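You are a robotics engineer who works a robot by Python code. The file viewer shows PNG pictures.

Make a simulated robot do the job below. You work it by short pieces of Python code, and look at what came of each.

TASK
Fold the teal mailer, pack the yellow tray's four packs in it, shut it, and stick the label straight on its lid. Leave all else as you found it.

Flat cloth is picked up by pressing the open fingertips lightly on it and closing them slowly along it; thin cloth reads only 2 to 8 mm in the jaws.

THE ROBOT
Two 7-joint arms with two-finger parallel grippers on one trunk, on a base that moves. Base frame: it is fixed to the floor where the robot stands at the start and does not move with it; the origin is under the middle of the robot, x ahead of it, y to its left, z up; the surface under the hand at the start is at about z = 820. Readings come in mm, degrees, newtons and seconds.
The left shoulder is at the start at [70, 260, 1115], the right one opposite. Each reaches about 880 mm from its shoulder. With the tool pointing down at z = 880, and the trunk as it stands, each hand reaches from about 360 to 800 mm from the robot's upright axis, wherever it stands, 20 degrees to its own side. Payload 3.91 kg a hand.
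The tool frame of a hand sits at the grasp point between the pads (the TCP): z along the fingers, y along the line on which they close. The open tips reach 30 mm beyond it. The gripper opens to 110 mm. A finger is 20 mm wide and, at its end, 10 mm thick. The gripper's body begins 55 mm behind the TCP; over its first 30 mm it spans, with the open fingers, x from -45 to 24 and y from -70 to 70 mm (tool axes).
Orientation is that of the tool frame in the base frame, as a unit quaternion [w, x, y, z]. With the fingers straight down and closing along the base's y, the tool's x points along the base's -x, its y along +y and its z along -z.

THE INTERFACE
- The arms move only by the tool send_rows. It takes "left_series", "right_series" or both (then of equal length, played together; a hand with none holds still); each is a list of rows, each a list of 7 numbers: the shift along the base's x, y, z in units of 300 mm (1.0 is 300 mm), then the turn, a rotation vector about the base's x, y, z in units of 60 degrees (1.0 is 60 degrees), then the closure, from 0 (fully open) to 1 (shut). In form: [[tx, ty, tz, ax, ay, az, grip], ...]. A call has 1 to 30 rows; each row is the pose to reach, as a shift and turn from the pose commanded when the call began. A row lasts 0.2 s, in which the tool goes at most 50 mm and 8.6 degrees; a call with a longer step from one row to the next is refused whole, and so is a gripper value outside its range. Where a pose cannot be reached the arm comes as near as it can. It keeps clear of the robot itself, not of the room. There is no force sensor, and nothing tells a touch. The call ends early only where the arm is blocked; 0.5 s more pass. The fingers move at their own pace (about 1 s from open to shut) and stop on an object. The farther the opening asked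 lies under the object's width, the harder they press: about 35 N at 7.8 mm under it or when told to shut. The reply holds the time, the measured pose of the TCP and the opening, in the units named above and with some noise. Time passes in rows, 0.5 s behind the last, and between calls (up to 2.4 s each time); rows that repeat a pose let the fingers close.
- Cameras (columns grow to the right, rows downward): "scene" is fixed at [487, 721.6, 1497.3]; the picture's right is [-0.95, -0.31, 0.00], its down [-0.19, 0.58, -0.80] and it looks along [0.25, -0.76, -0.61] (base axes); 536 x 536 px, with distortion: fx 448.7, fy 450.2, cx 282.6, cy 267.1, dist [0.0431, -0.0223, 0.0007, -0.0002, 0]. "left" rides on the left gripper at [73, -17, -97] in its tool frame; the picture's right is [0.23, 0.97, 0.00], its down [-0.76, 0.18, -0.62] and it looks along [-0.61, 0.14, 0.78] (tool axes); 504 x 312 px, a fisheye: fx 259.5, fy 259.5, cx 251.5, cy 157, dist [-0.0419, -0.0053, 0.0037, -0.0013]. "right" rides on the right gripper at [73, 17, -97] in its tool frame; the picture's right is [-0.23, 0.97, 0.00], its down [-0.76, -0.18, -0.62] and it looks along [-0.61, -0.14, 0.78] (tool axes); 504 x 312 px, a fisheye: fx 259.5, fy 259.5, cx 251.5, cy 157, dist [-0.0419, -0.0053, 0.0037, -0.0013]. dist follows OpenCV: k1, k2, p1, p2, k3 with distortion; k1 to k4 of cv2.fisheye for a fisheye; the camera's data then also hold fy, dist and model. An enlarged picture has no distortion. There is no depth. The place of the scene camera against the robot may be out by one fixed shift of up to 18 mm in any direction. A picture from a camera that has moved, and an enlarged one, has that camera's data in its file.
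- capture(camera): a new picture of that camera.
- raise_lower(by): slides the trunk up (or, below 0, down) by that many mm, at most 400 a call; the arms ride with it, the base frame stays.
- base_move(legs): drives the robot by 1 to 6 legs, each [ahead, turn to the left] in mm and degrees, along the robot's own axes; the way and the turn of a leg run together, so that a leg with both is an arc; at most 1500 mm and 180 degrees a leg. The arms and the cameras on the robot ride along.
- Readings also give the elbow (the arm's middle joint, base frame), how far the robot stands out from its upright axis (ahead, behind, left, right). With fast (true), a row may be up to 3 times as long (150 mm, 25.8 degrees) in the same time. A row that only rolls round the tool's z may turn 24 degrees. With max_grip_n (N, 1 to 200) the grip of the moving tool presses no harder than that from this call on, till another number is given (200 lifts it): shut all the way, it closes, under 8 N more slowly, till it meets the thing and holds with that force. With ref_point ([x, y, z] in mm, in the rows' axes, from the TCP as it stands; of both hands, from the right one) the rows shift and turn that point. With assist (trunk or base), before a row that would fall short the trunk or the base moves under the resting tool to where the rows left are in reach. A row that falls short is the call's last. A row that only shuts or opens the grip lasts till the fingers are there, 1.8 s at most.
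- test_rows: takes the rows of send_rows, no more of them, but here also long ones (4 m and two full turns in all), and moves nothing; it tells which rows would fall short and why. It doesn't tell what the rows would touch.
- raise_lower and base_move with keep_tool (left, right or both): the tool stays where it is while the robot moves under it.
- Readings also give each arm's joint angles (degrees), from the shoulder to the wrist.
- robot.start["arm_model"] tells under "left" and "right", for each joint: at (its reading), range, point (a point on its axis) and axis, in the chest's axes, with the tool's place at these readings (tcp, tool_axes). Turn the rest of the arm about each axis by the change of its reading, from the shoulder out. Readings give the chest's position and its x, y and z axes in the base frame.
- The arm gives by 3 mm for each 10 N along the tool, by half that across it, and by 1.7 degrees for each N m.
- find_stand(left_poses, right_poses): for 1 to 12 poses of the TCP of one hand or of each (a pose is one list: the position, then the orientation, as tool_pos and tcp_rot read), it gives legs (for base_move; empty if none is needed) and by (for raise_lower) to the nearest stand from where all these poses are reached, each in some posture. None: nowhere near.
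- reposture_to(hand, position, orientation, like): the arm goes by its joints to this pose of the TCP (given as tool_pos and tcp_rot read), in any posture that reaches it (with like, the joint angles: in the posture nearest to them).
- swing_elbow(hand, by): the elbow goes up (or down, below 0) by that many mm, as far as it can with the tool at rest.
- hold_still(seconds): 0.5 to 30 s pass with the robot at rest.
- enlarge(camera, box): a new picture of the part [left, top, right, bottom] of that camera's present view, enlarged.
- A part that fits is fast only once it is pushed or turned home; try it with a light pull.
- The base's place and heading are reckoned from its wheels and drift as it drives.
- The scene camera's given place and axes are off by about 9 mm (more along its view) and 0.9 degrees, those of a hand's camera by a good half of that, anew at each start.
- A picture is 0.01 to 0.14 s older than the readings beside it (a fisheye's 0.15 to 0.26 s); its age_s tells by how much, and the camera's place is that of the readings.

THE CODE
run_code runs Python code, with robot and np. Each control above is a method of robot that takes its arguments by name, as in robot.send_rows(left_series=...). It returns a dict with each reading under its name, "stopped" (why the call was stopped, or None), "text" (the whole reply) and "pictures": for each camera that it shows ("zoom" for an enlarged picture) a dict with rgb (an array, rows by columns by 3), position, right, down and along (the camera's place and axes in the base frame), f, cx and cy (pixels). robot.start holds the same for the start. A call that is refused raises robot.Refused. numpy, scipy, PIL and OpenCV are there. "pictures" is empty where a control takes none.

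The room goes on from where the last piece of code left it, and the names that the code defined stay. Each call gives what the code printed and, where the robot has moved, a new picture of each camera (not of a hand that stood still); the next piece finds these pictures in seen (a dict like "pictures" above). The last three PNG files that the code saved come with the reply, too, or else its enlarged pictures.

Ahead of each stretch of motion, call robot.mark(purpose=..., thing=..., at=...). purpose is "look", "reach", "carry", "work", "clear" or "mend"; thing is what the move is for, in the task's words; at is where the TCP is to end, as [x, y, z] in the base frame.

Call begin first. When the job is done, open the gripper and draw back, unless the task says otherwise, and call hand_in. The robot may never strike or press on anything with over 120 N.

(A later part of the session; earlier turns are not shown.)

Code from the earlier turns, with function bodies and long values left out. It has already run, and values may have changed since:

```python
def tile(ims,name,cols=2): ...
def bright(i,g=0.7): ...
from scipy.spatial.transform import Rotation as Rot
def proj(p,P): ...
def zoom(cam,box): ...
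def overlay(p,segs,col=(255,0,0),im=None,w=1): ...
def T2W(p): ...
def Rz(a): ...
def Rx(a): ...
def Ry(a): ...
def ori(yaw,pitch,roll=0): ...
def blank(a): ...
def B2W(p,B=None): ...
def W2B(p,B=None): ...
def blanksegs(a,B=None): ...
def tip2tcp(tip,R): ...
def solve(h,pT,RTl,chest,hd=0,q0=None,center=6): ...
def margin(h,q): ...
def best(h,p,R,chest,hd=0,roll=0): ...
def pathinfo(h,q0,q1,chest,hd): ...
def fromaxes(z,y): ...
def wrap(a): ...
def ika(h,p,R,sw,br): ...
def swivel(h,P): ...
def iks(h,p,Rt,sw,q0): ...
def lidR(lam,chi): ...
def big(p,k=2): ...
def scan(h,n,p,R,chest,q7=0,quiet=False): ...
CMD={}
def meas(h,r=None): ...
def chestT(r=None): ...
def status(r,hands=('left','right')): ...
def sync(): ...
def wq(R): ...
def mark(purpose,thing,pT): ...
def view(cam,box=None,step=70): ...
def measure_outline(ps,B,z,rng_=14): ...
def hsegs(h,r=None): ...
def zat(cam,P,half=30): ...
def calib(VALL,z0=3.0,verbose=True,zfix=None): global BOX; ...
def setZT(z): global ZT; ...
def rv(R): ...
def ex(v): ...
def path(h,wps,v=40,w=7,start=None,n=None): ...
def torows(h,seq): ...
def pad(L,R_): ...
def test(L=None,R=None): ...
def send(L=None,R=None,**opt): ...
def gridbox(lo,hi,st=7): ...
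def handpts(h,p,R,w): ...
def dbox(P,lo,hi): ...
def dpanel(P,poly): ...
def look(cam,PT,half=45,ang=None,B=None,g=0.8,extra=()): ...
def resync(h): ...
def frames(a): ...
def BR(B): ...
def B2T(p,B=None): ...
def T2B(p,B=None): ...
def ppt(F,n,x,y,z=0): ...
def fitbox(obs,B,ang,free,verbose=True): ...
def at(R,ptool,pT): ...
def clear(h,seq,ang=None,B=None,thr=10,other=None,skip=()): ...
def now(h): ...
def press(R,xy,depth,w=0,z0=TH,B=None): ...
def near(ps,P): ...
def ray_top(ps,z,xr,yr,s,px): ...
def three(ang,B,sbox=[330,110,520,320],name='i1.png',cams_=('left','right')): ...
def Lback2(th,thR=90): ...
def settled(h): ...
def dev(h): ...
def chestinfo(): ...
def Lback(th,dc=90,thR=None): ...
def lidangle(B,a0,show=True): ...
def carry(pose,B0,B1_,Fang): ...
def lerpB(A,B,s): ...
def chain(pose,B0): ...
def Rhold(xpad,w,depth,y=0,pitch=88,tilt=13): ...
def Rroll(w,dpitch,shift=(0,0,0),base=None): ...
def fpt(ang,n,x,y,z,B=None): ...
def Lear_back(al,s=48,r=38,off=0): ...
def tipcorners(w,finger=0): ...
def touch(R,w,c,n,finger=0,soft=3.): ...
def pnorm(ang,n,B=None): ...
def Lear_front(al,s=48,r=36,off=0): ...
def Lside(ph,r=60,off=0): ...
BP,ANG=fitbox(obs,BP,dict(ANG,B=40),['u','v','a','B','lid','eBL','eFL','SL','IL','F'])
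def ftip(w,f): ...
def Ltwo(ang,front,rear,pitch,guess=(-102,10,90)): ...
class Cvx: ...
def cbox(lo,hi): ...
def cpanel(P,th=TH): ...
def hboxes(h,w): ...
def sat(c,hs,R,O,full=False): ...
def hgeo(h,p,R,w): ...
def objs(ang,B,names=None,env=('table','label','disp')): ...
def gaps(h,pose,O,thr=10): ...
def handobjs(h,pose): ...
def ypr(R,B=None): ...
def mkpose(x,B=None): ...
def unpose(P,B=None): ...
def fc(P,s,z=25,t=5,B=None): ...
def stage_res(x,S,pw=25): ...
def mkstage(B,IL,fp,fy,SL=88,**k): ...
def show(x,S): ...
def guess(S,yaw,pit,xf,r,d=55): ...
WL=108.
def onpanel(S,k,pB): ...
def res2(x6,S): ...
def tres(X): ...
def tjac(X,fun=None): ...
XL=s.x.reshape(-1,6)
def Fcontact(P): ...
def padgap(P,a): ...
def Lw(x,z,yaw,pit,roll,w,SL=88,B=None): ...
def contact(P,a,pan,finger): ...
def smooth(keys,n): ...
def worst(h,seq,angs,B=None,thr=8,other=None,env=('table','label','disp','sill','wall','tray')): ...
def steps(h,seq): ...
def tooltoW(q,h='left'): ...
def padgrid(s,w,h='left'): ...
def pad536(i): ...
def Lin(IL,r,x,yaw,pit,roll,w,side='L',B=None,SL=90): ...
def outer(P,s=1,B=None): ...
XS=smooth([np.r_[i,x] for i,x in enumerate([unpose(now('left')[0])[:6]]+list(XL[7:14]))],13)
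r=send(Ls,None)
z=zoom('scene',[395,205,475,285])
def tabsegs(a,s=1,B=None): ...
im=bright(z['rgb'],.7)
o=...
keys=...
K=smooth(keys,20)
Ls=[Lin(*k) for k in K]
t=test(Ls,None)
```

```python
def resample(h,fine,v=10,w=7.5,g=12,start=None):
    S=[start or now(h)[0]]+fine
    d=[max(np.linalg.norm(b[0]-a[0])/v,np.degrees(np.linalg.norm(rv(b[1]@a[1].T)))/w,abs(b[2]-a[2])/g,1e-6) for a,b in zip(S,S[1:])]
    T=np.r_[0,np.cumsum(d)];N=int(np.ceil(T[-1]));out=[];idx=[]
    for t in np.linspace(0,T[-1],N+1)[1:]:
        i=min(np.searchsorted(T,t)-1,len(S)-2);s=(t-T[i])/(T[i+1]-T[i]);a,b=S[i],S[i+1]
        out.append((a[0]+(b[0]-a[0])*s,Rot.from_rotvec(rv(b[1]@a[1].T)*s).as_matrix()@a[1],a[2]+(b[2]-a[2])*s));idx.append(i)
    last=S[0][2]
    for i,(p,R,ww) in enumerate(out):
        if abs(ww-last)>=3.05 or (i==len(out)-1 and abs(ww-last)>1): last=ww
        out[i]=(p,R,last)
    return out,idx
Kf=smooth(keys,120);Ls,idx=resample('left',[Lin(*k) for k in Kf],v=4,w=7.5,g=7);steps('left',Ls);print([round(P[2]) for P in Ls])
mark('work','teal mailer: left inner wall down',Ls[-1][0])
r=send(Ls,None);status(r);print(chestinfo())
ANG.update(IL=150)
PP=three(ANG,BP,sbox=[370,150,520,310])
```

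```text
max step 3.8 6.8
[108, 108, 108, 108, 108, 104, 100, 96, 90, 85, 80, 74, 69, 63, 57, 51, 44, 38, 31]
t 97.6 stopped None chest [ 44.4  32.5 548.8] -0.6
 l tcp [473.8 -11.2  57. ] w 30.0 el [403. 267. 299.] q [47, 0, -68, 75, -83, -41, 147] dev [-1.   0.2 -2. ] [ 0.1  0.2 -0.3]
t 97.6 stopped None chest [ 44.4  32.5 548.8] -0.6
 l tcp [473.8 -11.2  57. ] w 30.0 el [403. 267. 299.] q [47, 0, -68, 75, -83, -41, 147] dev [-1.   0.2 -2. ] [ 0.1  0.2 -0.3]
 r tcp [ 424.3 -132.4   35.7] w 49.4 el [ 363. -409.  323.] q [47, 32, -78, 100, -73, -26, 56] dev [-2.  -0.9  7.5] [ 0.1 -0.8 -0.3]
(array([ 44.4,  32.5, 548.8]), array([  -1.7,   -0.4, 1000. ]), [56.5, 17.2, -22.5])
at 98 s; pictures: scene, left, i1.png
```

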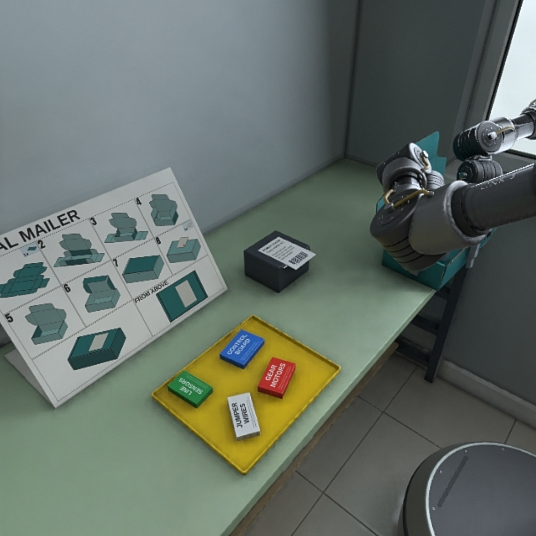

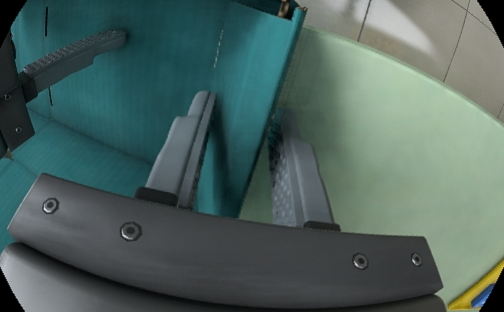

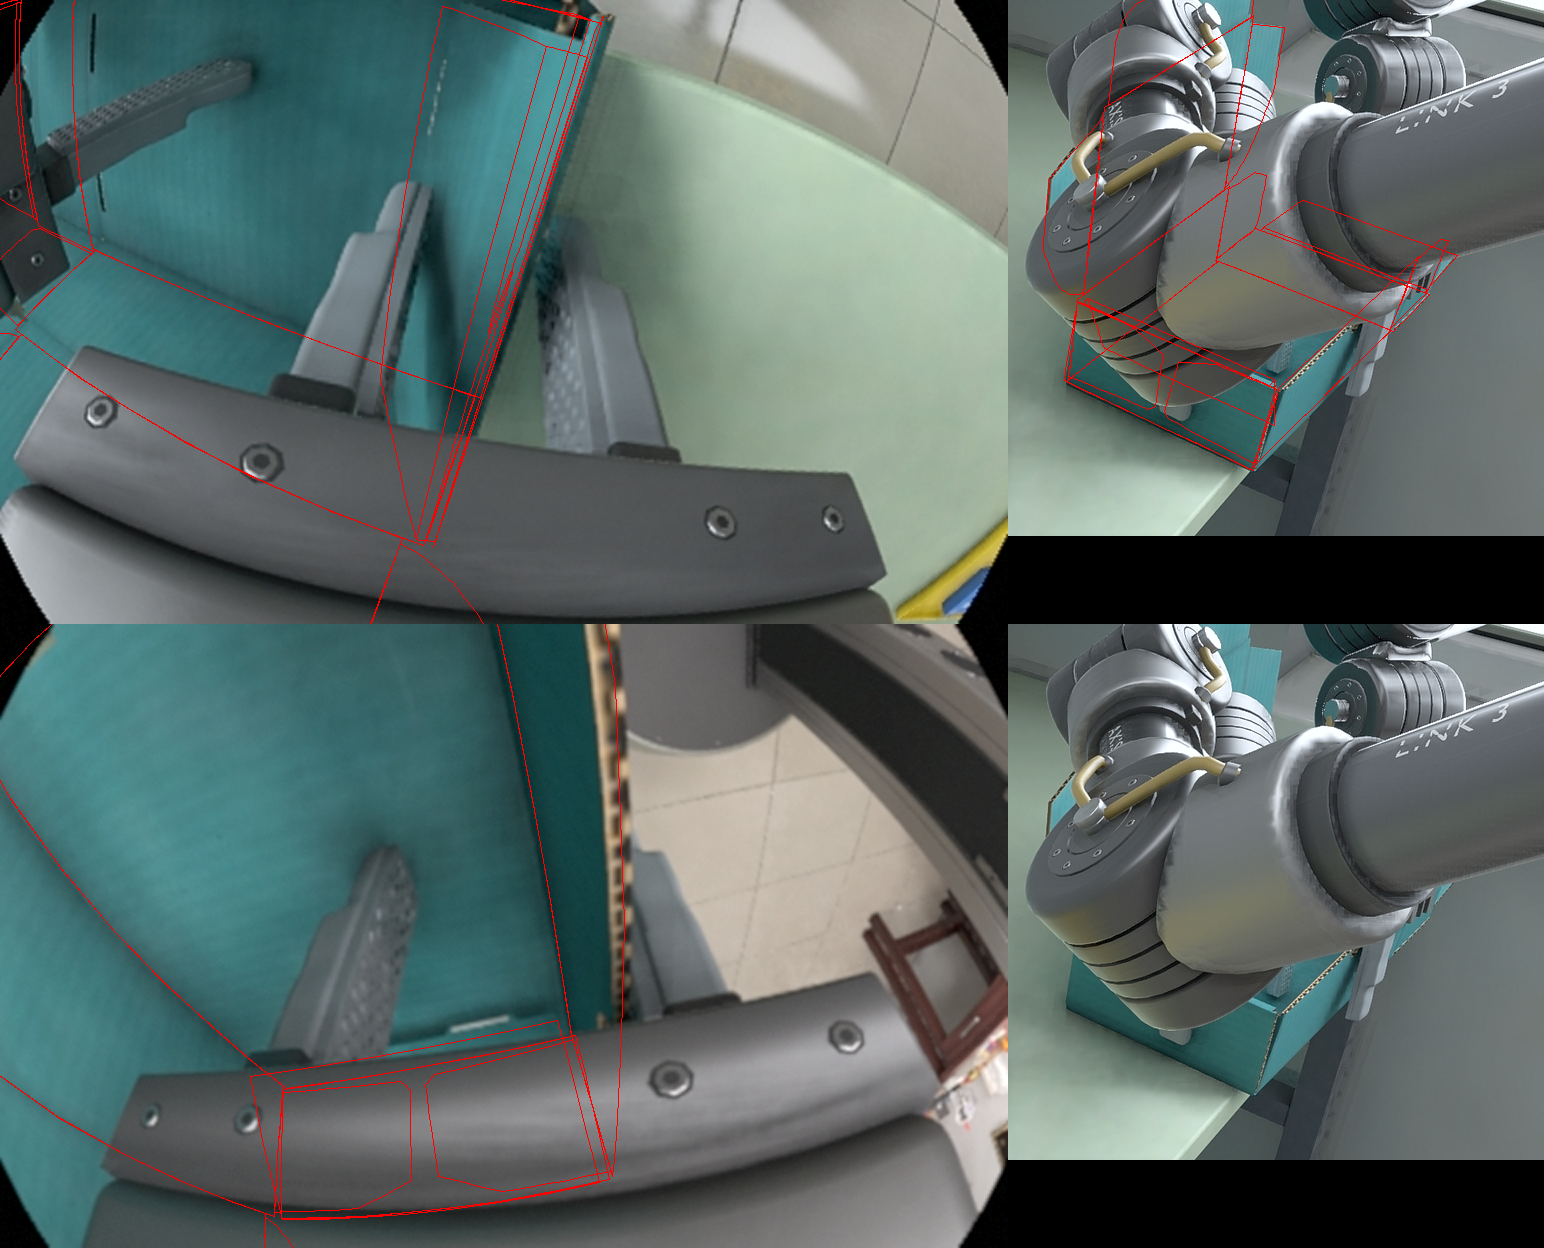

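```python
resync('left');x0=unpose(now('left')[0]);print(x0.round(1))
def Lp(y,z,pit,w,x=-14): return B2T((x,y,z),BP),BR(BP)@ori(-90,pit,-90),w
Ls=[Lp(111.3,56.5,81.5,26.5),Lp(112,56.3,84,22),Lp(112.8,56.2,86.5,17.5),Lp(113.5,56,88.5,13),Lp(114.2,55.5,90,8),Lp(114.4,55,90,0),Lp(114.4,54.5,90,0),Lp(114.4,54,90,0)]
steps('left',Ls);t=test(Ls,None);print(t);assert 'every row' in t
mark('work','teal mailer: press left inner wall home',Ls[-1][0])
r=send(Ls,None);status(r);print(chestinfo());print(r['text'][:600])
ANG.update(IL=180,B=84.5)
PP=three(ANG,BP,sbox=[370,150,520,310])
z1=zoom('left',[200,0,330,130]);z2=zat('scene',B2W(np.array([-70,114,70.]),BP),22);tile([bright(z1['rgb'],.7),bright(z2['rgb'],.6)],'i2.png')
```

```text
[-15.  110.4  57.  -91.3  78.6 -91.   31. ]
max step 1.4 3.0
every row is in reach
t 99.3 stopped None chest [ 44.3  33.2 549.7] -0.6
 l tcp [475.6 -11.7  58.1] w 21.7 el [436. 222. 360.] q [59, -5, -90, 70, -80, -29, 160] dev [ 0.6 -4.4  4.1] [-1.8  0.2  0.3]
t 99.3 stopped None chest [ 44.3  33.2 549.7] -0.6
 l tcp [475.6 -11.7  58.1] w 21.7 el [436. 222. 360.] q [59, -5, -90, 70, -80, -29, 160] dev [ 0.6 -4.4  4.1] [-1.8  0.2  0.3]
 r tcp [ 424.8 -131.1   35.4] w 49.5 el [ 360. -406.  324.] q [47, 32, -78, 100, -72, -25, 55] dev [-1.5  0.4  7.2] [ 0.5 -0.9 -0.1]
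(array([ 44.3,  33.2, 549.7]), array([  -2.3,   -0.6, 1000. ]), [56.6, 17.2, -22.5])
clock: 99.3
left_tool_pos: [436.9, -188.2, 879.0]
left_tcp_rot: [-0.004, 0.208, 0.978, -0.015]
left_width: 21.7
left_joint angles: [59.0, -5.2, -89.5, 70.0, -79.9, -29.3, 160.5]
left_elbow: [487.9, 43.6, 1180.8]
right_tool_pos: [345.2, -280.1, 856.3]
right_tcp_rot: [0.07, -0.553, 0.823, 0.106]
right_width: 49.5
right_joint angles: [46.7, 32.3, -78.4, 99.6, -72.1, -25.3, 55.4]
right_elbow: [183.0, -510.8, 1145.0]
left joints allow a turn about the tool's z of: [360.0, -10.0]
trunk travel left (down, up): [-880.0, 60.0]
robot x, y, heading: [56.6, 17.2, -22.5]
stands out: [529.0, 284.0, 323.0, 5
at 99 s; pictures: scene, left, i1.png, i2.png
```

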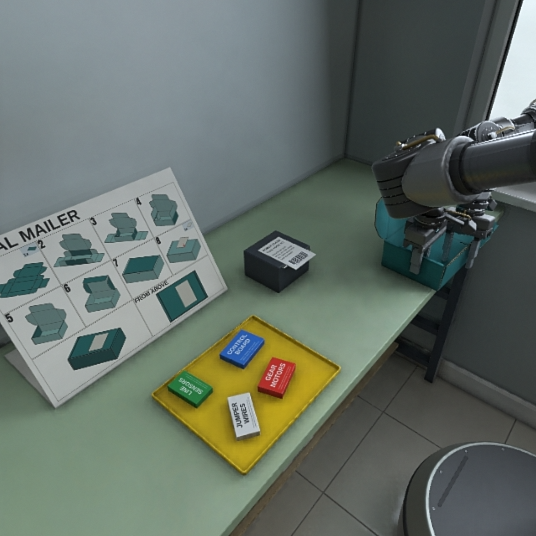

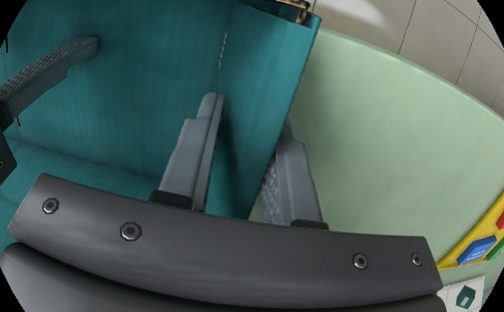

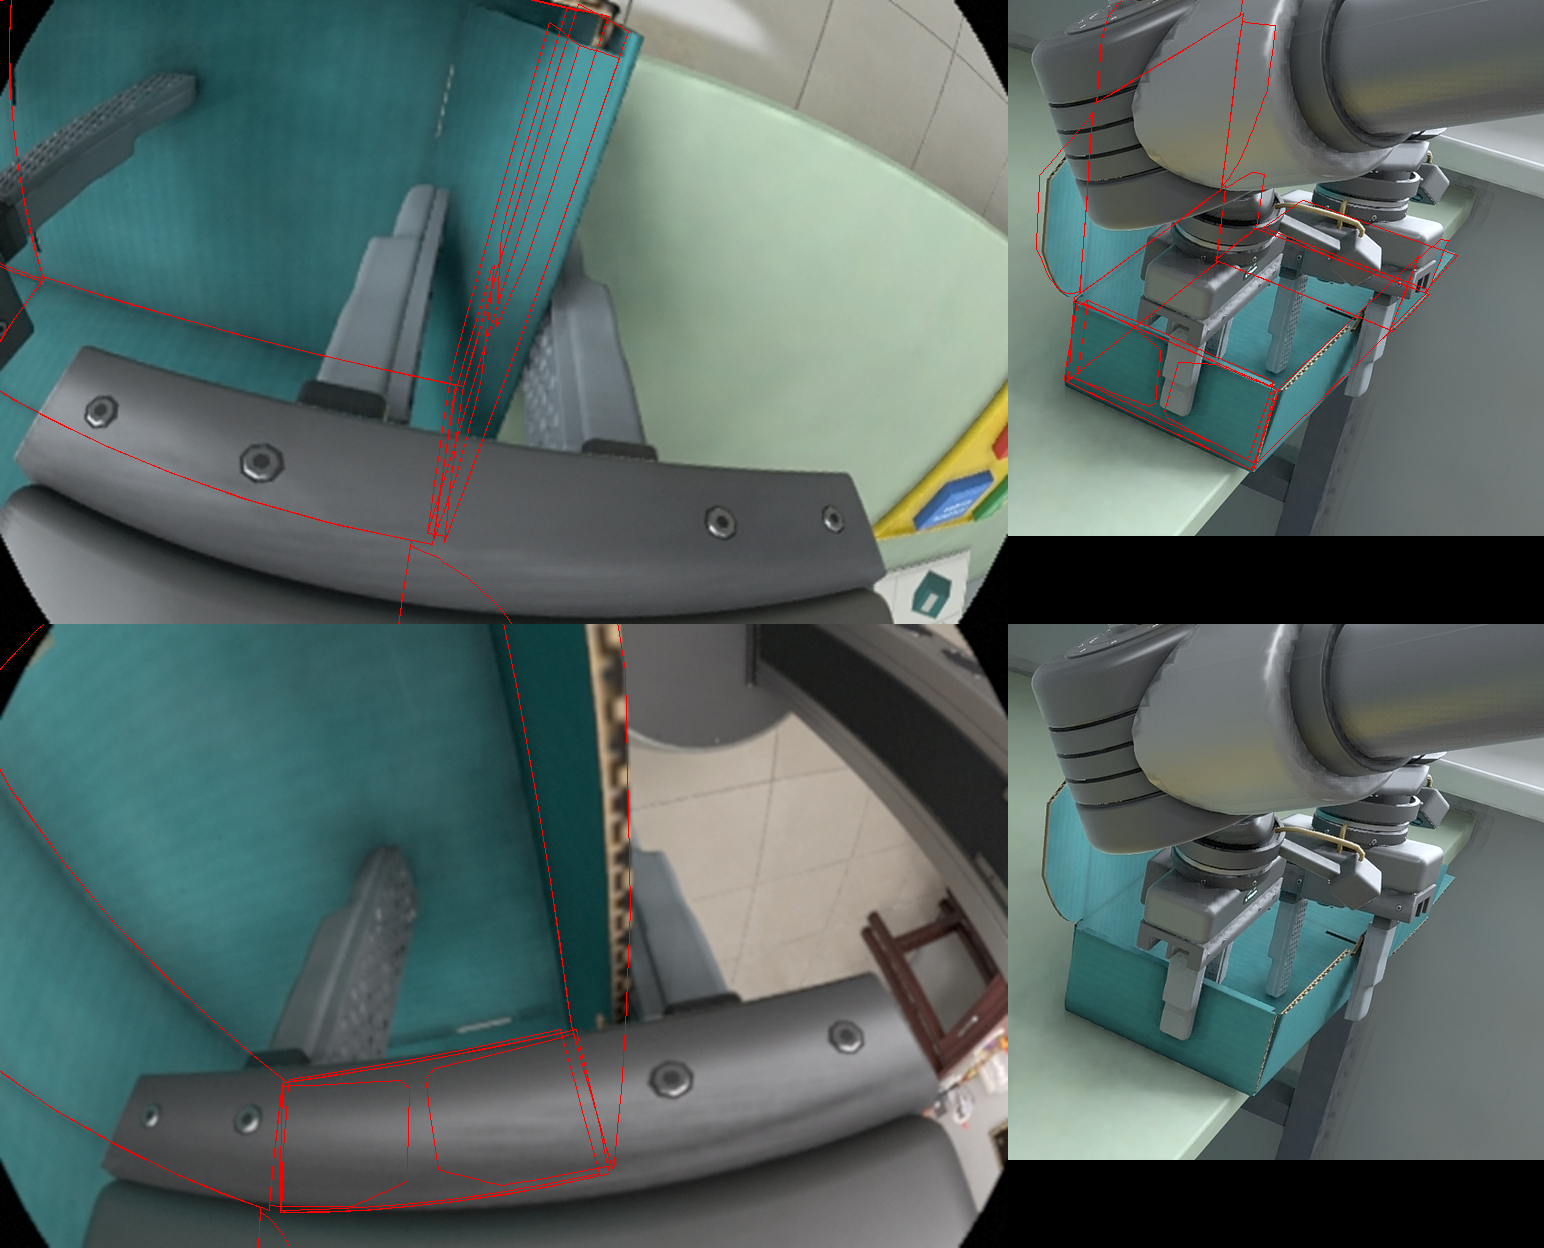

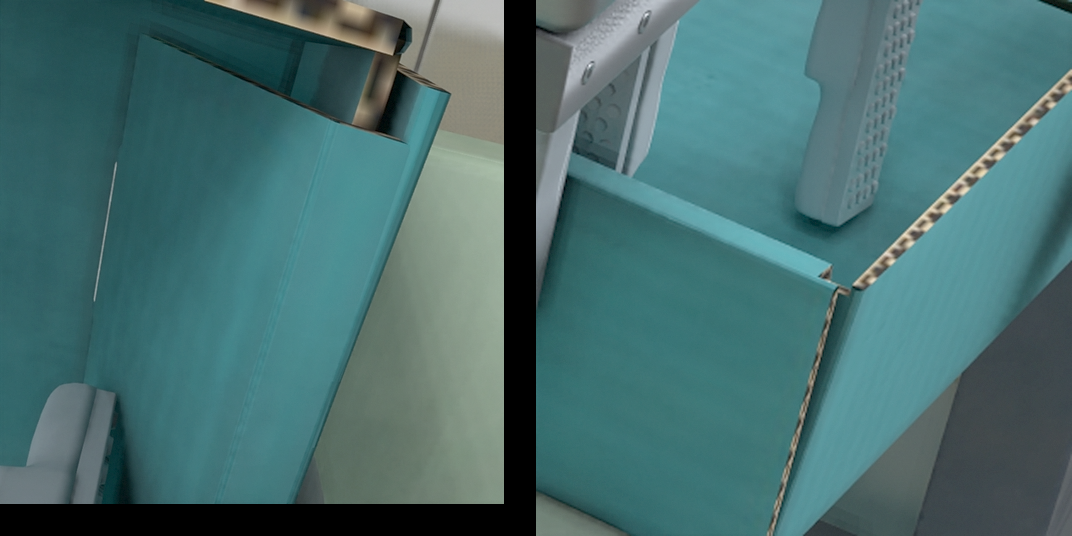

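```python
def Lt(y,z,pit,w,x=-14):
    R=BR(BP)@ori(-90,pit,-90);return B2T((x,y,z),BP)-30*R[:,2],R,w
Ls=[Lt(114.4,26.5,88,0),Lt(114,28.5,85,0),Lt(113.5,29.5,82,0),Lt(113.5,30,80,0),Lt(113.5,30,80,0)]
steps('left',Ls)
mark('work','teal mailer: press left inner wall home',Ls[-1][0])
r=send(Ls,None);status(r);print(chestinfo())
z1=zoom('left',[180,0,330,150]);z2=zoom('right',[130,130,330,260]);tile([bright(z1['rgb'],.7),bright(z2['rgb'],.7)],'i2.png')
```

```text
max step 2.7 3.0
t 100.5 stopped None chest [ 43.8  34.5 548.6] -0.6
 l tcp [476.1  -4.6  59.7] w 13.8 el [445. 261. 359.] q [60, 0, -91, 78, -73, -26, 160] dev [ 0.9 -1.6  0.1] [ 2.1 -0.1  0.4]
t 100.5 stopped None chest [ 43.8  34.5 548.6] -0.6
 l tcp [476.1  -4.6  59.7] w 13.8 el [445. 261. 359.] q [60, 0, -91, 78, -73, -26, 160] dev [ 0.9 -1.6  0.1] [ 2.1 -0.1  0.4]
 r tcp [ 424.8 -129.5   36.9] w 49.3 el [ 359. -405.  321.] q [47, 32, -78, 100, -72, -25, 56] dev [-1.5  2.   8.7] [ 0.5 -0.9 -0. ]
(array([ 43.8,  34.5, 548.6]), array([  -1.6,   -0. , 1000. ]), [56.5, 17.2, -22.5])
at 100 s; pictures: scene, left, i2.png
```

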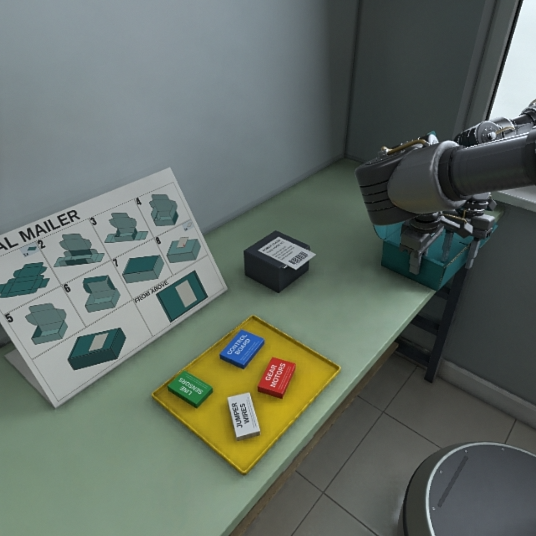

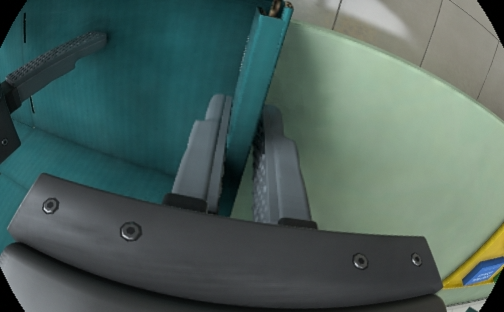

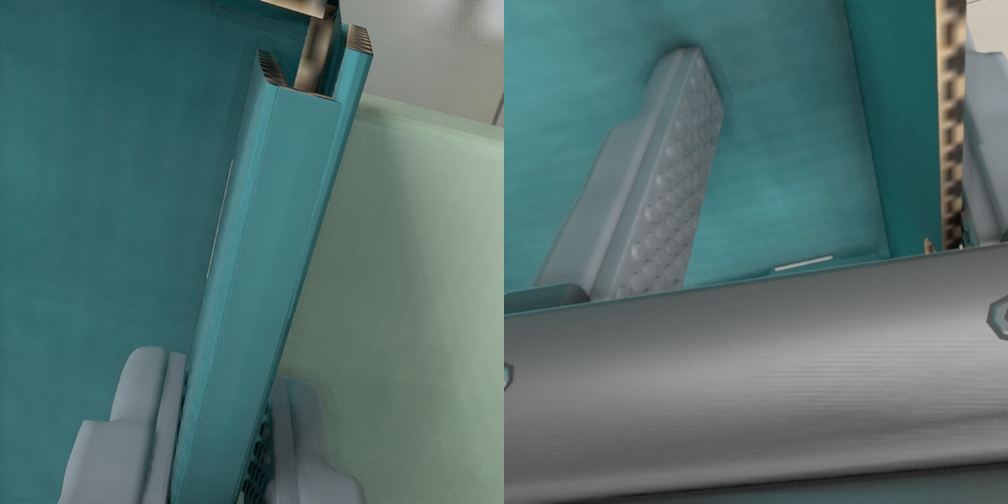

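```python
Ls=[Lt(114,30,82.5,0),Lt(114.8,29.8,85,0),Lt(115.5,29.4,87.5,0),Lt(116,29,90,0),Lt(116,28.5,90.5,0)]
steps('left',Ls)
mark('work','teal mailer: press left inner wall home',Ls[-1][0])
r=send(Ls,None);status(r);print(chestinfo())
z1=zoom('left',[180,0,330,150]);z2=zoom('right',[130,130,330,260]);tile([bright(z1['rgb'],.7),bright(z2['rgb'],.7)],'i2.png');print(r['text'][600:])
```

```text
max step 0.9 2.5
t 101.8 stopped None chest [ 44.3  34.8 549. ] -0.6
 l tcp [475.5  -6.4  59.1] w 8.6 el [448. 218. 378.] q [64, -6, -97, 71, -78, -23, 165] dev [ 0.5 -0.5  0.6] [-0.2  0.4  0.3]
t 101.8 stopped None chest [ 44.3  34.8 549. ] -0.6
 l tcp [475.5  -6.4  59.1] w 8.6 el [448. 218. 378.] q [64, -6, -97, 71, -78, -23, 165] dev [ 0.5 -0.5  0.6] [-0.2  0.4  0.3]
 r tcp [ 424.7 -129.6   36.9] w 49.5 el [ 364. -407.  320.] q [47, 32, -78, 100, -72, -25, 55] dev [-1.6  2.   8.7] [ 0.6 -0.9  0.1]
(array([ 44.3,  34.8, 549. ]), array([  -1.7,    0.6, 1000. ]), [56.6, 17.2, -22.5])
09.0]
chest position: [54.1, 15.8, 1369.9]
chest axes: [[0.9242, -0.382, 0.0017], [0.382, 0.9242, -0.0007], [-0.0013, 0.0012, 1.0]]
at 102 s; pictures: scene, left, i2.png
```

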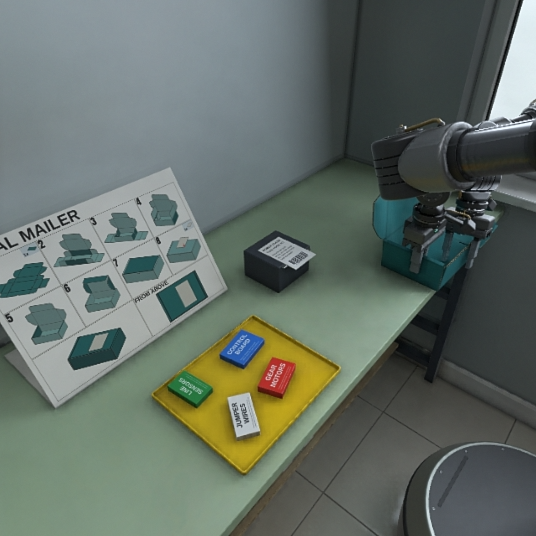

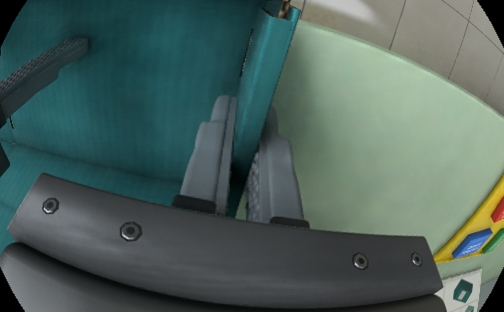

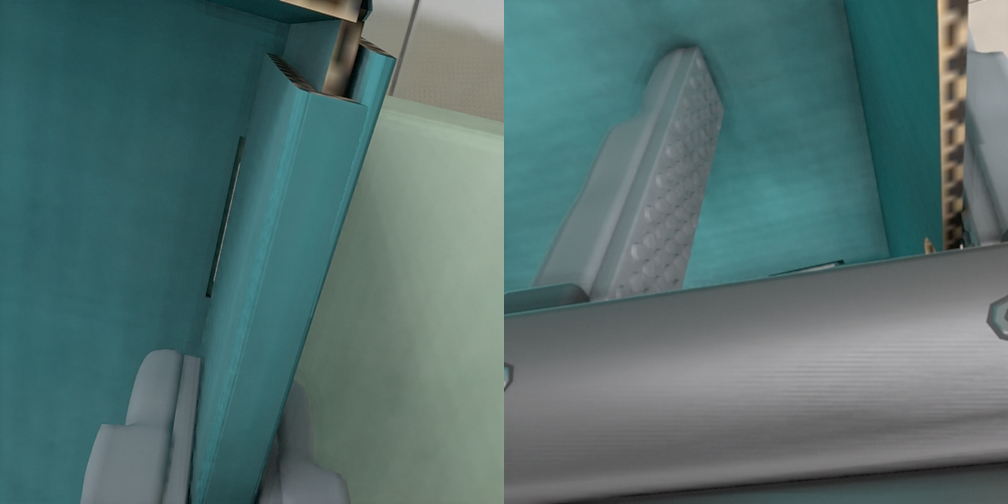

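```python
z1=zat('scene',B2W(np.array([-70,114,70.]),BP),14);z2=zat('scene',B2W(np.array([70,114,70.]),BP),14);z3=zoom('left',[225,0,309,84])
tile([bright(z['rgb'],.6) for z in (z1,z2,z3)],'i1.png',3)
print(fpt(dict(SL=90,IL=180),'IL',0,264.3,0))
```

```text
[488.82 -11.14   3.1 ]
at 102 s; pictures: i1.png
```

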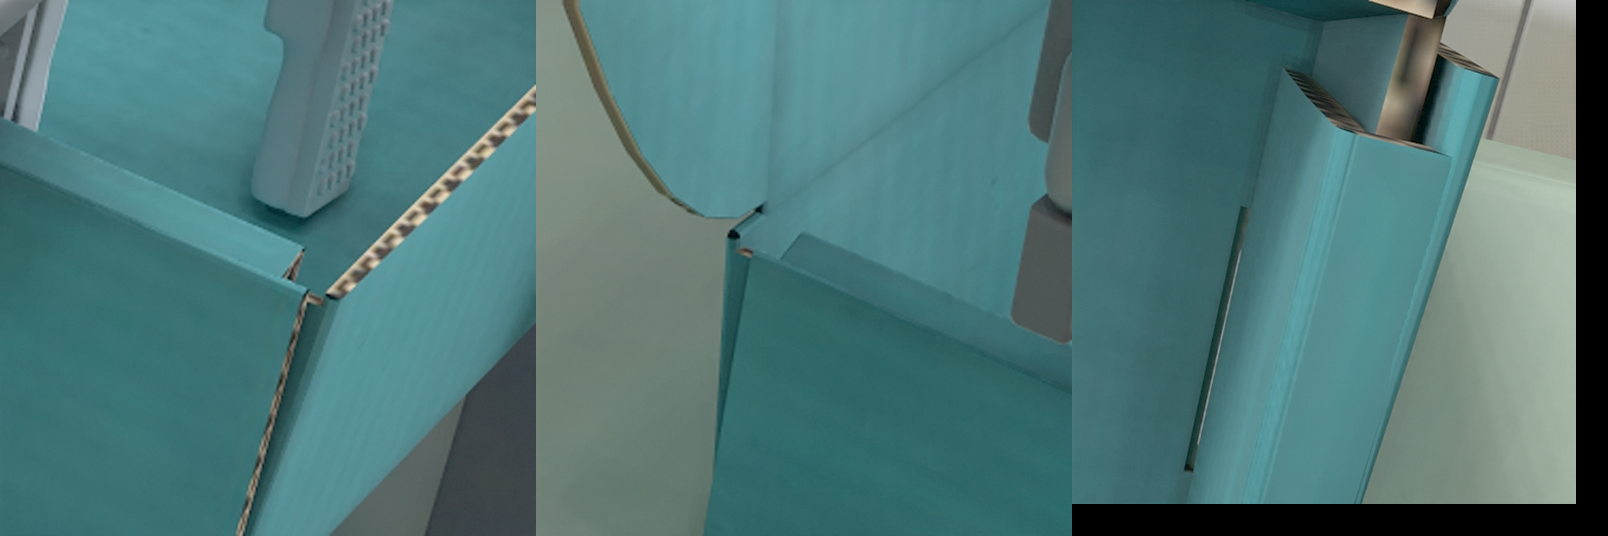

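```python
def J2(z,pB): 
    p0=proj(z,B2W(np.array(pB,float),BP));return np.stack([proj(z,B2W(np.array(pB,float)+e,BP))-p0 for e in np.eye(3)],1)
for z,pB,d in ((z1,(-72.5,114,74),(21,-32)),(z2,(72.5,114,74),(21,-27)),(z3,(-72.5,114,74),(1343-1450,132-157))):
    J=J2(z,pB);v=np.linalg.solve(J[:,1:],d);print(J.round(1).tolist(),v.round(1),np.degrees(np.arctan2(v[1],-v[0])).round())
```

```text
[[-6.3, -3.2, 1.5], [-2.8, 2.9, -5.5]] [-5.2  3. ] 30.0
[[-5.4, -3.4, 0.9], [-2.4, 2.5, -5.3]] [-5.5  2.5] 24.0
[[-5.4, 16.5, 1.6], [19.2, 4.9, 2.7]] [-6.8  3. ] 24.0
at 102 s; pictures: none, as the robot has not moved
```

```python
Ls=[Lt(116,26.5,90.5,5.5),Lt(116,24,90.5,5.5),Lt(116,21.5,91,5.5),Lt(116,19,91,5.5),Lt(116,16.5,91,5.5)]
steps('left',Ls)
mark('work','teal mailer: press left inner wall down into its slots',Ls[-1][0])
r=send(Ls,None);status(r);print(chestinfo())
z1=zat('scene',B2W(np.array([-70,114,70.]),BP),14);z2=zat('scene',B2W(np.array([70,114,70.]),BP),14);z3=zoom('left',[225,0,309,84])
tile([bright(z['rgb'],.6) for z in (z1,z2,z3)],'i1.png',3)
```

```text
max step 2.5 0.5
t 103.2 stopped None chest [ 41.9  34.6 548.4] -0.6
 l tcp [476.5  -6.3  55.9] w 9.6 el [447. 215. 372.] q [63, -7, -98, 70, -77, -24, 164] dev [ 1.5 -0.1  9.4] [-0.4 -0.1  0.3]
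t 103.2 stopped None chest [ 41.9  34.6 548.4] -0.6
 l tcp [476.5  -6.3  55.9] w 9.6 el [447. 215. 372.] q [63, -7, -98, 70, -77, -24, 164] dev [ 1.5 -0.1  9.4] [-0.4 -0.1  0.3]
 r tcp [ 424.4 -129.5   36.9] w 50.0 el [ 362. -404.  323.] q [47, 32, -78, 100, -72, -25, 55] dev [-1.8  2.   8.7] [ 0.6 -1.   0.1]
(array([ 41.9,  34.6, 548.4]), array([  -2.9,    0.9, 1000. ]), [56.5, 17.2, -22.5])
at 103 s; pictures: scene, left, i1.png
```

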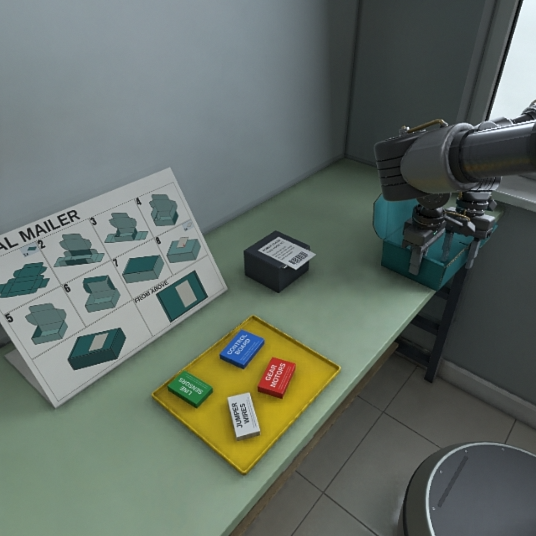

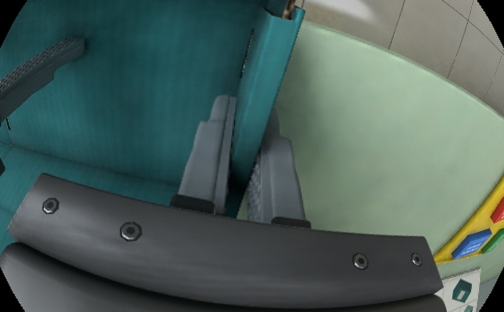

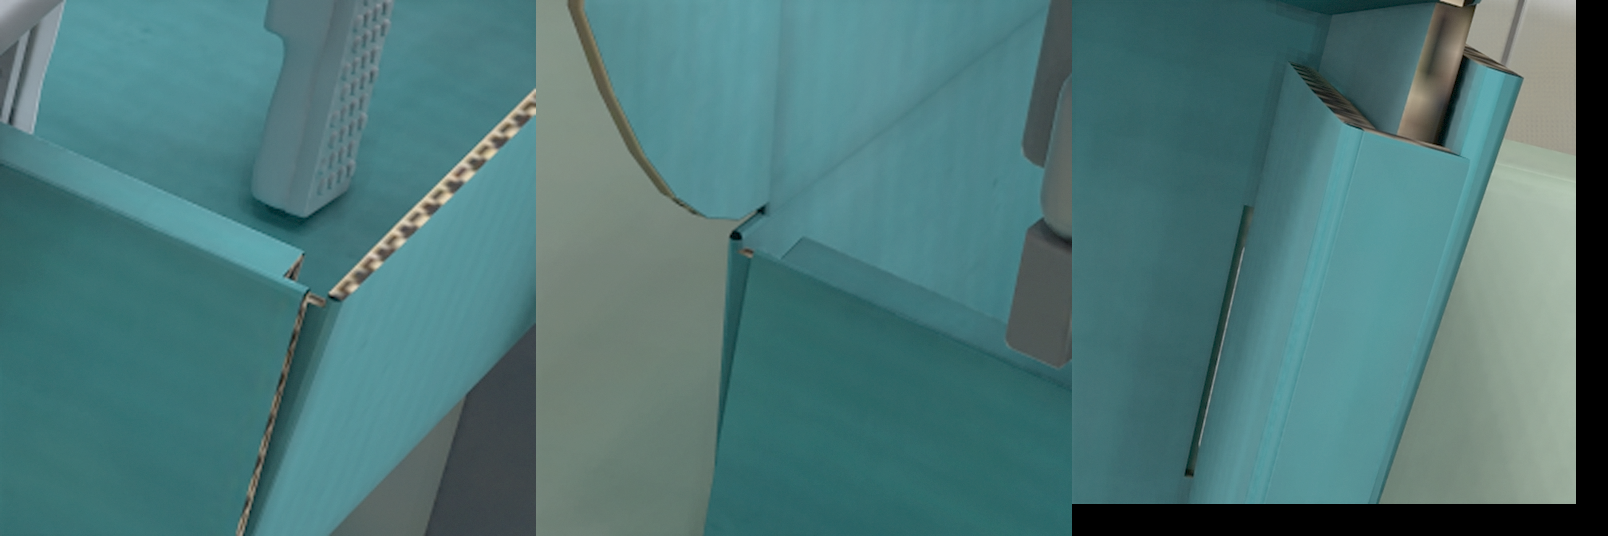

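```python
Ls=[Lt(116,15,91,0),Lt(115.5,13,91,0),Lt(115.5,11,91,0),Lt(115.5,9,91,0)]
mark('work','teal mailer: press left inner wall down into its slots',Ls[-1][0])
r=send(Ls,None);status(r);print(chestinfo())
z1=zat('scene',B2W(np.array([-70,114,70.]),BP),14);z2=zat('scene',B2W(np.array([70,114,70.]),BP),14);z3=zoom('left',[225,0,309,84])
tile([bright(z['rgb'],.6) for z in (z1,z2,z3)],'i1.png',3);print([k for k in r if k not in ('pictures','text')])
```

```text
t 104.4 stopped None chest [ 39.9  35.6 551. ] -0.6
 l tcp [477.   -5.5  53.6] w 8.8 el [448. 212. 380.] q [64, -7, -99, 69, -76, -23, 164] dev [ 2.   1.2 14.6] [-0.4 -0.1  0.4]
t 104.4 stopped None chest [ 39.9  35.6 551. ] -0.6
 l tcp [477.   -5.5  53.6] w 8.8 el [448. 212. 380.] q [64, -7, -99, 69, -76, -23, 164] dev [ 2.   1.2 14.6] [-0.4 -0.1  0.4]
 r tcp [ 424.4 -129.4   36.9] w 49.7 el [ 360. -408.  323.] q [47, 32, -78, 99, -72, -25, 55] dev [-1.8  2.1  8.7] [ 0.5 -1.2  0.1]
(array([ 39.9,  35.6, 551. ]), array([  -4.3,    1.7, 1000. ]), [56.6, 17.2, -22.5])
['stopped', 'clock', 'left_tool_pos', 'left_tcp_rot', 'left_width', 'left_joint angles', 'left_elbow', 'right_tool_pos', 'right_tcp_rot', 'right_width', 'right_joint angles', 'right_elbow', "left joints allow a turn about the tool's z of", 'trunk travel left (down, up)', 'robot x, y, heading', 'stands out', 'chest position', 'chest axes']
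at 104 s; pictures: scene, i1.png
```

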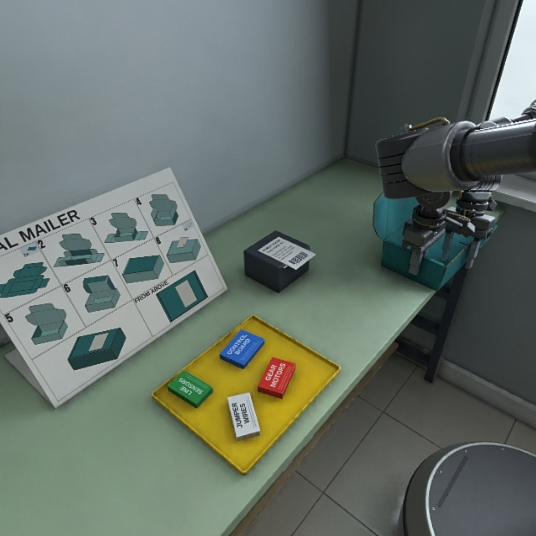

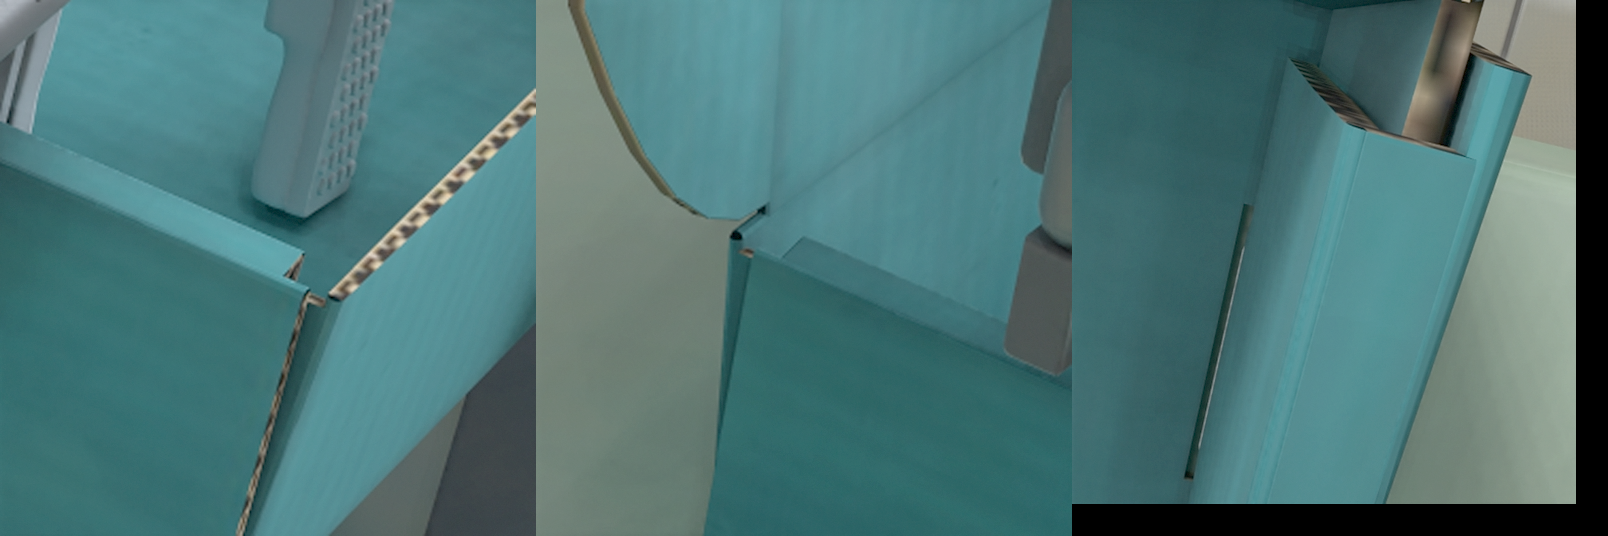

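```python
Ls=[Lt(116,15,90.5,0),Lt(116,21,90,0),Lt(116,22,90,0),Lt(116,22.5,90,16),Lt(116,22.5,90,16)]
mark('work','teal mailer: check that the left wall holds',Ls[-1][0])
r=send(Ls,None);status(r);print(chestinfo())
z1=zat('scene',B2W(np.array([-70,114,70.]),BP),14);z2=zat('scene',B2W(np.array([70,114,70.]),BP),14);z3=zoom('left',[190,0,330,140])
tile([bright(z['rgb'],.6) for z in (z1,z2,z3)],'i1.png',3)
```

```text
t 106.3 stopped None chest [ 43.3  34.2 549.4] -0.6
 l tcp [474.7  -5.8  50.3] w 15.9 el [451. 219. 376.] q [63, -6, -99, 70, -76, -23, 164] dev [-0.3 -0.1 -2.2] [-0.2  0.1 -0.2]
t 106.3 stopped None chest [ 43.3  34.2 549.4] -0.6
 l tcp [474.7  -5.8  50.3] w 15.9 el [451. 219. 376.] q [63, -6, -99, 70, -76, -23, 164] dev [-0.3 -0.1 -2.2] [-0.2  0.1 -0.2]
 r tcp [ 424.5 -129.5   36.9] w 49.7 el [ 360. -408.  323.] q [47, 32, -78, 100, -72, -26, 55] dev [-1.7  2.   8.7] [ 0.5 -1.  -0. ]
(array([ 43.3,  34.2, 549.4]), array([  -1.8,    0.7, 1000. ]), [56.5, 17.2, -22.5])
at 106 s; pictures: scene, left, i1.png
```

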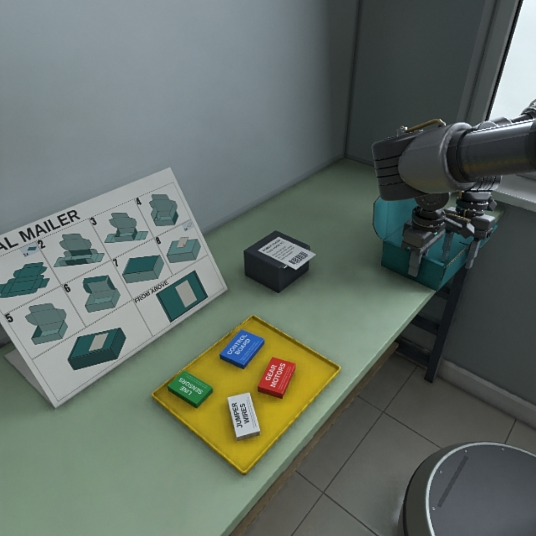

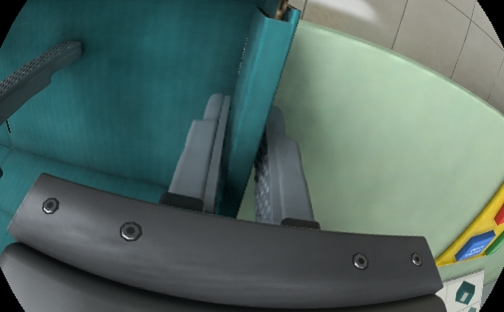

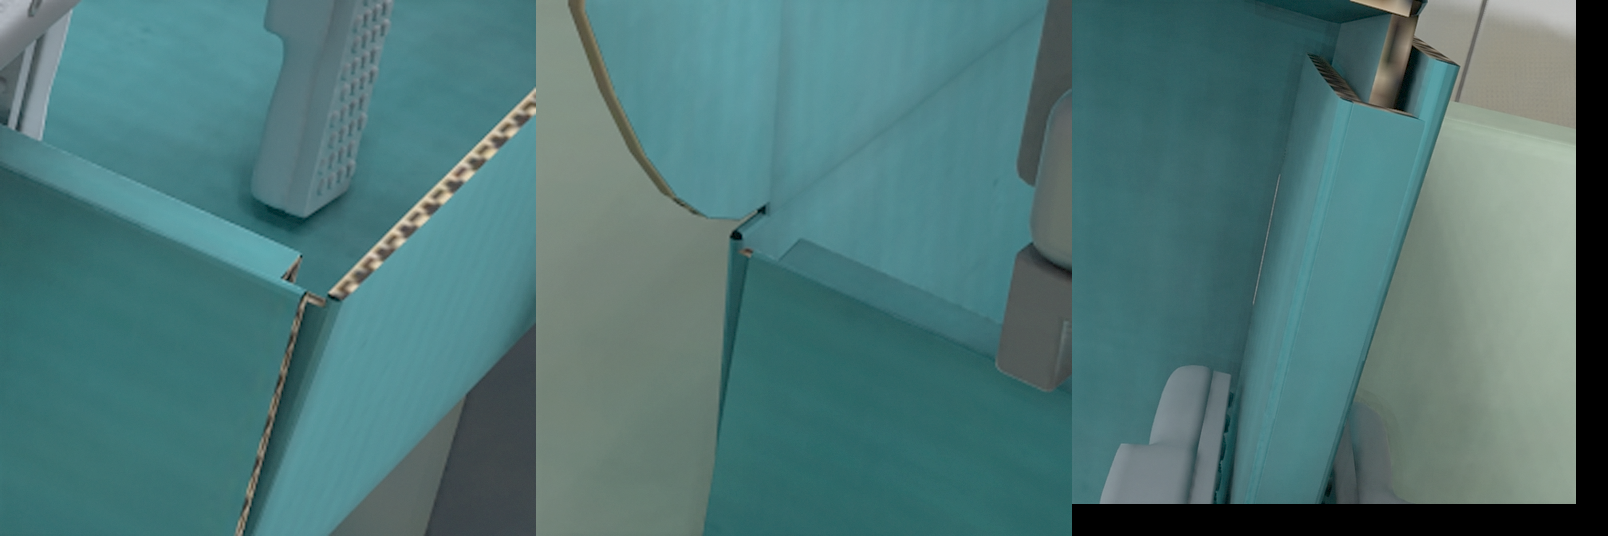

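```python
ch=chestT()[0]
ANG.update(IL=180,SL=88,B=84,F=86,lid=1)
for v0 in (0,30):
    B2=dict(o=np.array([462,v0,0.]),a=0.);print('v0',v0)
    def tp(tip,R): return B2T(tip,B2)-30*R[:,2],R
    for n,h,(p,R) in [('ear0','right',tp((92,-165,40),ori(60,40,0))),('ear1','right',tp((28,-97,40),ori(60,40,0))),('press','right',tp((-20,-245,3),ori(45,45,0))),('under','right',tp((-58,-177,-15),ori(45,20,0))),('under2','right',tp((-58,-177,-15),ori(25,15,0))),('up','right',tp((-50,-120,60),ori(45,25,0))),
        ('str0','right',tp((-14,-150,85),ori(90,45,90))),('str0b','right',tp((-14,-150,85),ori(70,45,75))),('str1','right',tp((-14,-100,40),ori(90,65,90))),('str2','right',tp((-14,-114,27),ori(90,90,90))),
        ('Lear0','left',tp((-48,-195,10),ori(-90,77,0))),('Lear1','left',tp((0,-102,3),ori(-90,77,0))),('Lfloor','left',tp((0,10,3),ori(-90,75,0))),('Lpinch','left',tp((-14,114,25),ori(-90,90,-90)))]:
        scan(h,n,p,R,ch)
```

```text
v0 0
r ear0         sw 10..110 (ev -330..) best 80 m52 q[30, 48, -63, 92, -27, -3, 43] el [ 264. -488.  320.]
r ear1         sw 10..110 (ev -295..) best 60 m40 q[11, 38, -40, 104, -37, -19, 35] el [ 196. -445.  250.]
r press        sw 10..110 (ev -314..) best 60 m39 q[-13, 41, -13, 105, -38, -18, 29] el [  76. -470.  261.]
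r under        sw 0..110 (ev -247..) best 110 m52 q[4, 50, -78, 92, 29, 13, 35] el [ 140. -494.  282.]
r under2       sw -40..110 (ev -127..) best 80 m50 q[-16, 36, -53, 92, 32, 11, 26] el [  44. -428.  235.]
r up           sw -10..110 (ev -193..) best 20 m31 q[-24, 10, 8, 113, -51, -15, 8] el [ -12. -297.  198.]
r str0         sw 50..110 (ev -456..) best 90 m38 q[46, 54, -80, 106, -41, 5, 127] el [ 294. -515.  384.]
r str0b        sw 40..110 (ev -431..) best 70 m30 q[16, 51, -42, 114, -48, -14, 118] el [ 204. -506.  310.]
r str1         sw 60..110 (ev -412..) best 90 m30 q[54, 39, -89, 106, -52, -19, 142] el [ 369. -439.  367.]
r str2         sw -10..30 (ev -159..) best 10 m6 q[4, 1, -22, 106, 7, -109, 15] el [ 166. -221.  173.]
l Lear0        none [ 47. -20. -82.  54. -65. -39.  57.] 27.237965393640813
l Lear1        sw 10..110 (ev 163..) best 70 m12 q[51, -11, -82, 60, -67, -34, 56] el [399. 193. 322.]
l Lfloor       sw 50..110 (ev 300..) best 100 m29 q[64, 6, -106, 85, -53, -20, 72] el [450. 306. 374.]
l Lpinch       sw -10..30 (ev 204..) best 10 m7 q[6, -3, -29, 101, 1, -108, 28] el [182. 260. 178.]
v0 30
r ear0         sw 10..110 (ev -315..) best 70 m51 q[25, 43, -53, 93, -33, -8, 40] el [ 256. -464.  291.]
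r ear1         sw 0..110 (ev -249..) best 50 m40 q[8, 31, -34, 104, -42, -25, 32] el [ 188. -408.  225.]
r press        sw 0..110 (ev -270..) best 50 m38 q[-14, 34, -9, 106, -42, -23, 26] el [  68. -434.  235.]
r under        sw -10..110 (ev -211..) best 110 m51 q[8, 47, -85, 93, 33, 8, 35] el [ 157. -482.  273.]
r under2       sw -30..110 (ev -135..) best 70 m50 q[-16, 32, -52, 93, 31, 10, 22] el [  39. -407.  224.]
r up           sw -20..110 (ev -156..) best 20 m30 q[-24, 11, 1, 114, -44, -17, 7] el [ -12. -297.  198.]
r str0         sw 50..110 (ev -443..) best 90 m37 q[48, 51, -82, 107, -39, 2, 129] el [ 310. -501.  377.]
r str0b        sw 40..110 (ev -420..) best 60 m29 q[13, 44, -35, 115, -55, -20, 118] el [ 202. -474.  276.]
r str1         sw 60..110 (ev -391..) best 90 m26 q[56, 35, -91, 105, -52, -20, 146] el [ 384. -416.  363.]
r str2         sw -10..30 (ev -149..) best 10 m6 q[5, -1, -25, 105, 4, -109, 21] el [ 172. -208.  175.]
l Lear0        sw 50..70 (ev 139..) best 60 m3 q[45, -20, -77, 55, -68, -43, 55] el [365. 138. 312.]
l Lear1        sw 0..110 (ev 167..) best 80 m17 q[55, -6, -90, 68, -65, -29, 63] el [418. 223. 334.]
l Lfloor       sw 60..110 (ev 337..) best 110 m32 q[69, 9, -115, 90, -46, -18, 75] el [461. 324. 401.]
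l Lpinch       sw -10..30 (ev 215..) best 10 m6 q[5, -1, -26, 104, 4, -109, 22] el [174. 274. 175.]
at 106 s; pictures: none, as the robot has not moved
```

```python
BP['o']=BP['o']+np.array([0.3,1.7,0])
p0,R0,w0=now('right')[0];e=BR(BP)[:,0]
Rs=[(p0,R0,w0),(p0,R0,w0),(p0+[0,0,5]-2*e,R0,55),(p0+[0,0,14]-7*e,R0,63),(p0+[0,0,36]-11*e,R0,66),(p0+[0,0,65]-12*e,R0,66),(p0+[0,0,88]-12*e,R0,66),(p0+[0,0,96]-12*e,R0,66)]
Ls=[(CMD['left'][0]+[0,0,2],CMD['left'][1],0)]
mark('clear','teal mailer: front wall',Rs[-1][0])
r=send(Ls,Rs);print(chestinfo())
z1=zat('right',B2W(np.array([-35,110,10.]),BP),42);z2=zat('right',B2W(np.array([35,110,10.]),BP),42)
tile([bright(z['rgb'],.6) for z in (z1,z2)],'i2.png',2)
PP=three(ANG,BP,sbox=[370,150,520,310])
```

```text
t 109.1 stopped None chest [ 46.6  33.3 549.1] -0.6
 l tcp [476.4  -3.7  53.4] w 9.0 el [450. 222. 380.] q [64, -6, -98, 72, -76, -23, 164] dev [ 1.3  2.  -1.1] [-0.   0.2 -0.2]
 r tcp [ 411.3 -132.1  126. ] w 66.0 el [ 411. -422.  412.] q [65, 35, -92, 117, -72, -16, 77] dev [-3.  -1.1  1.8] [-0.1  0.3 -0.4]
(array([ 46.6,  33.3, 549.1]), array([   0.3,   -0.2, 1000. ]), [56.5, 17.2, -22.5])
at 109 s; pictures: scene, right, left, i2.png, i1.png
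```

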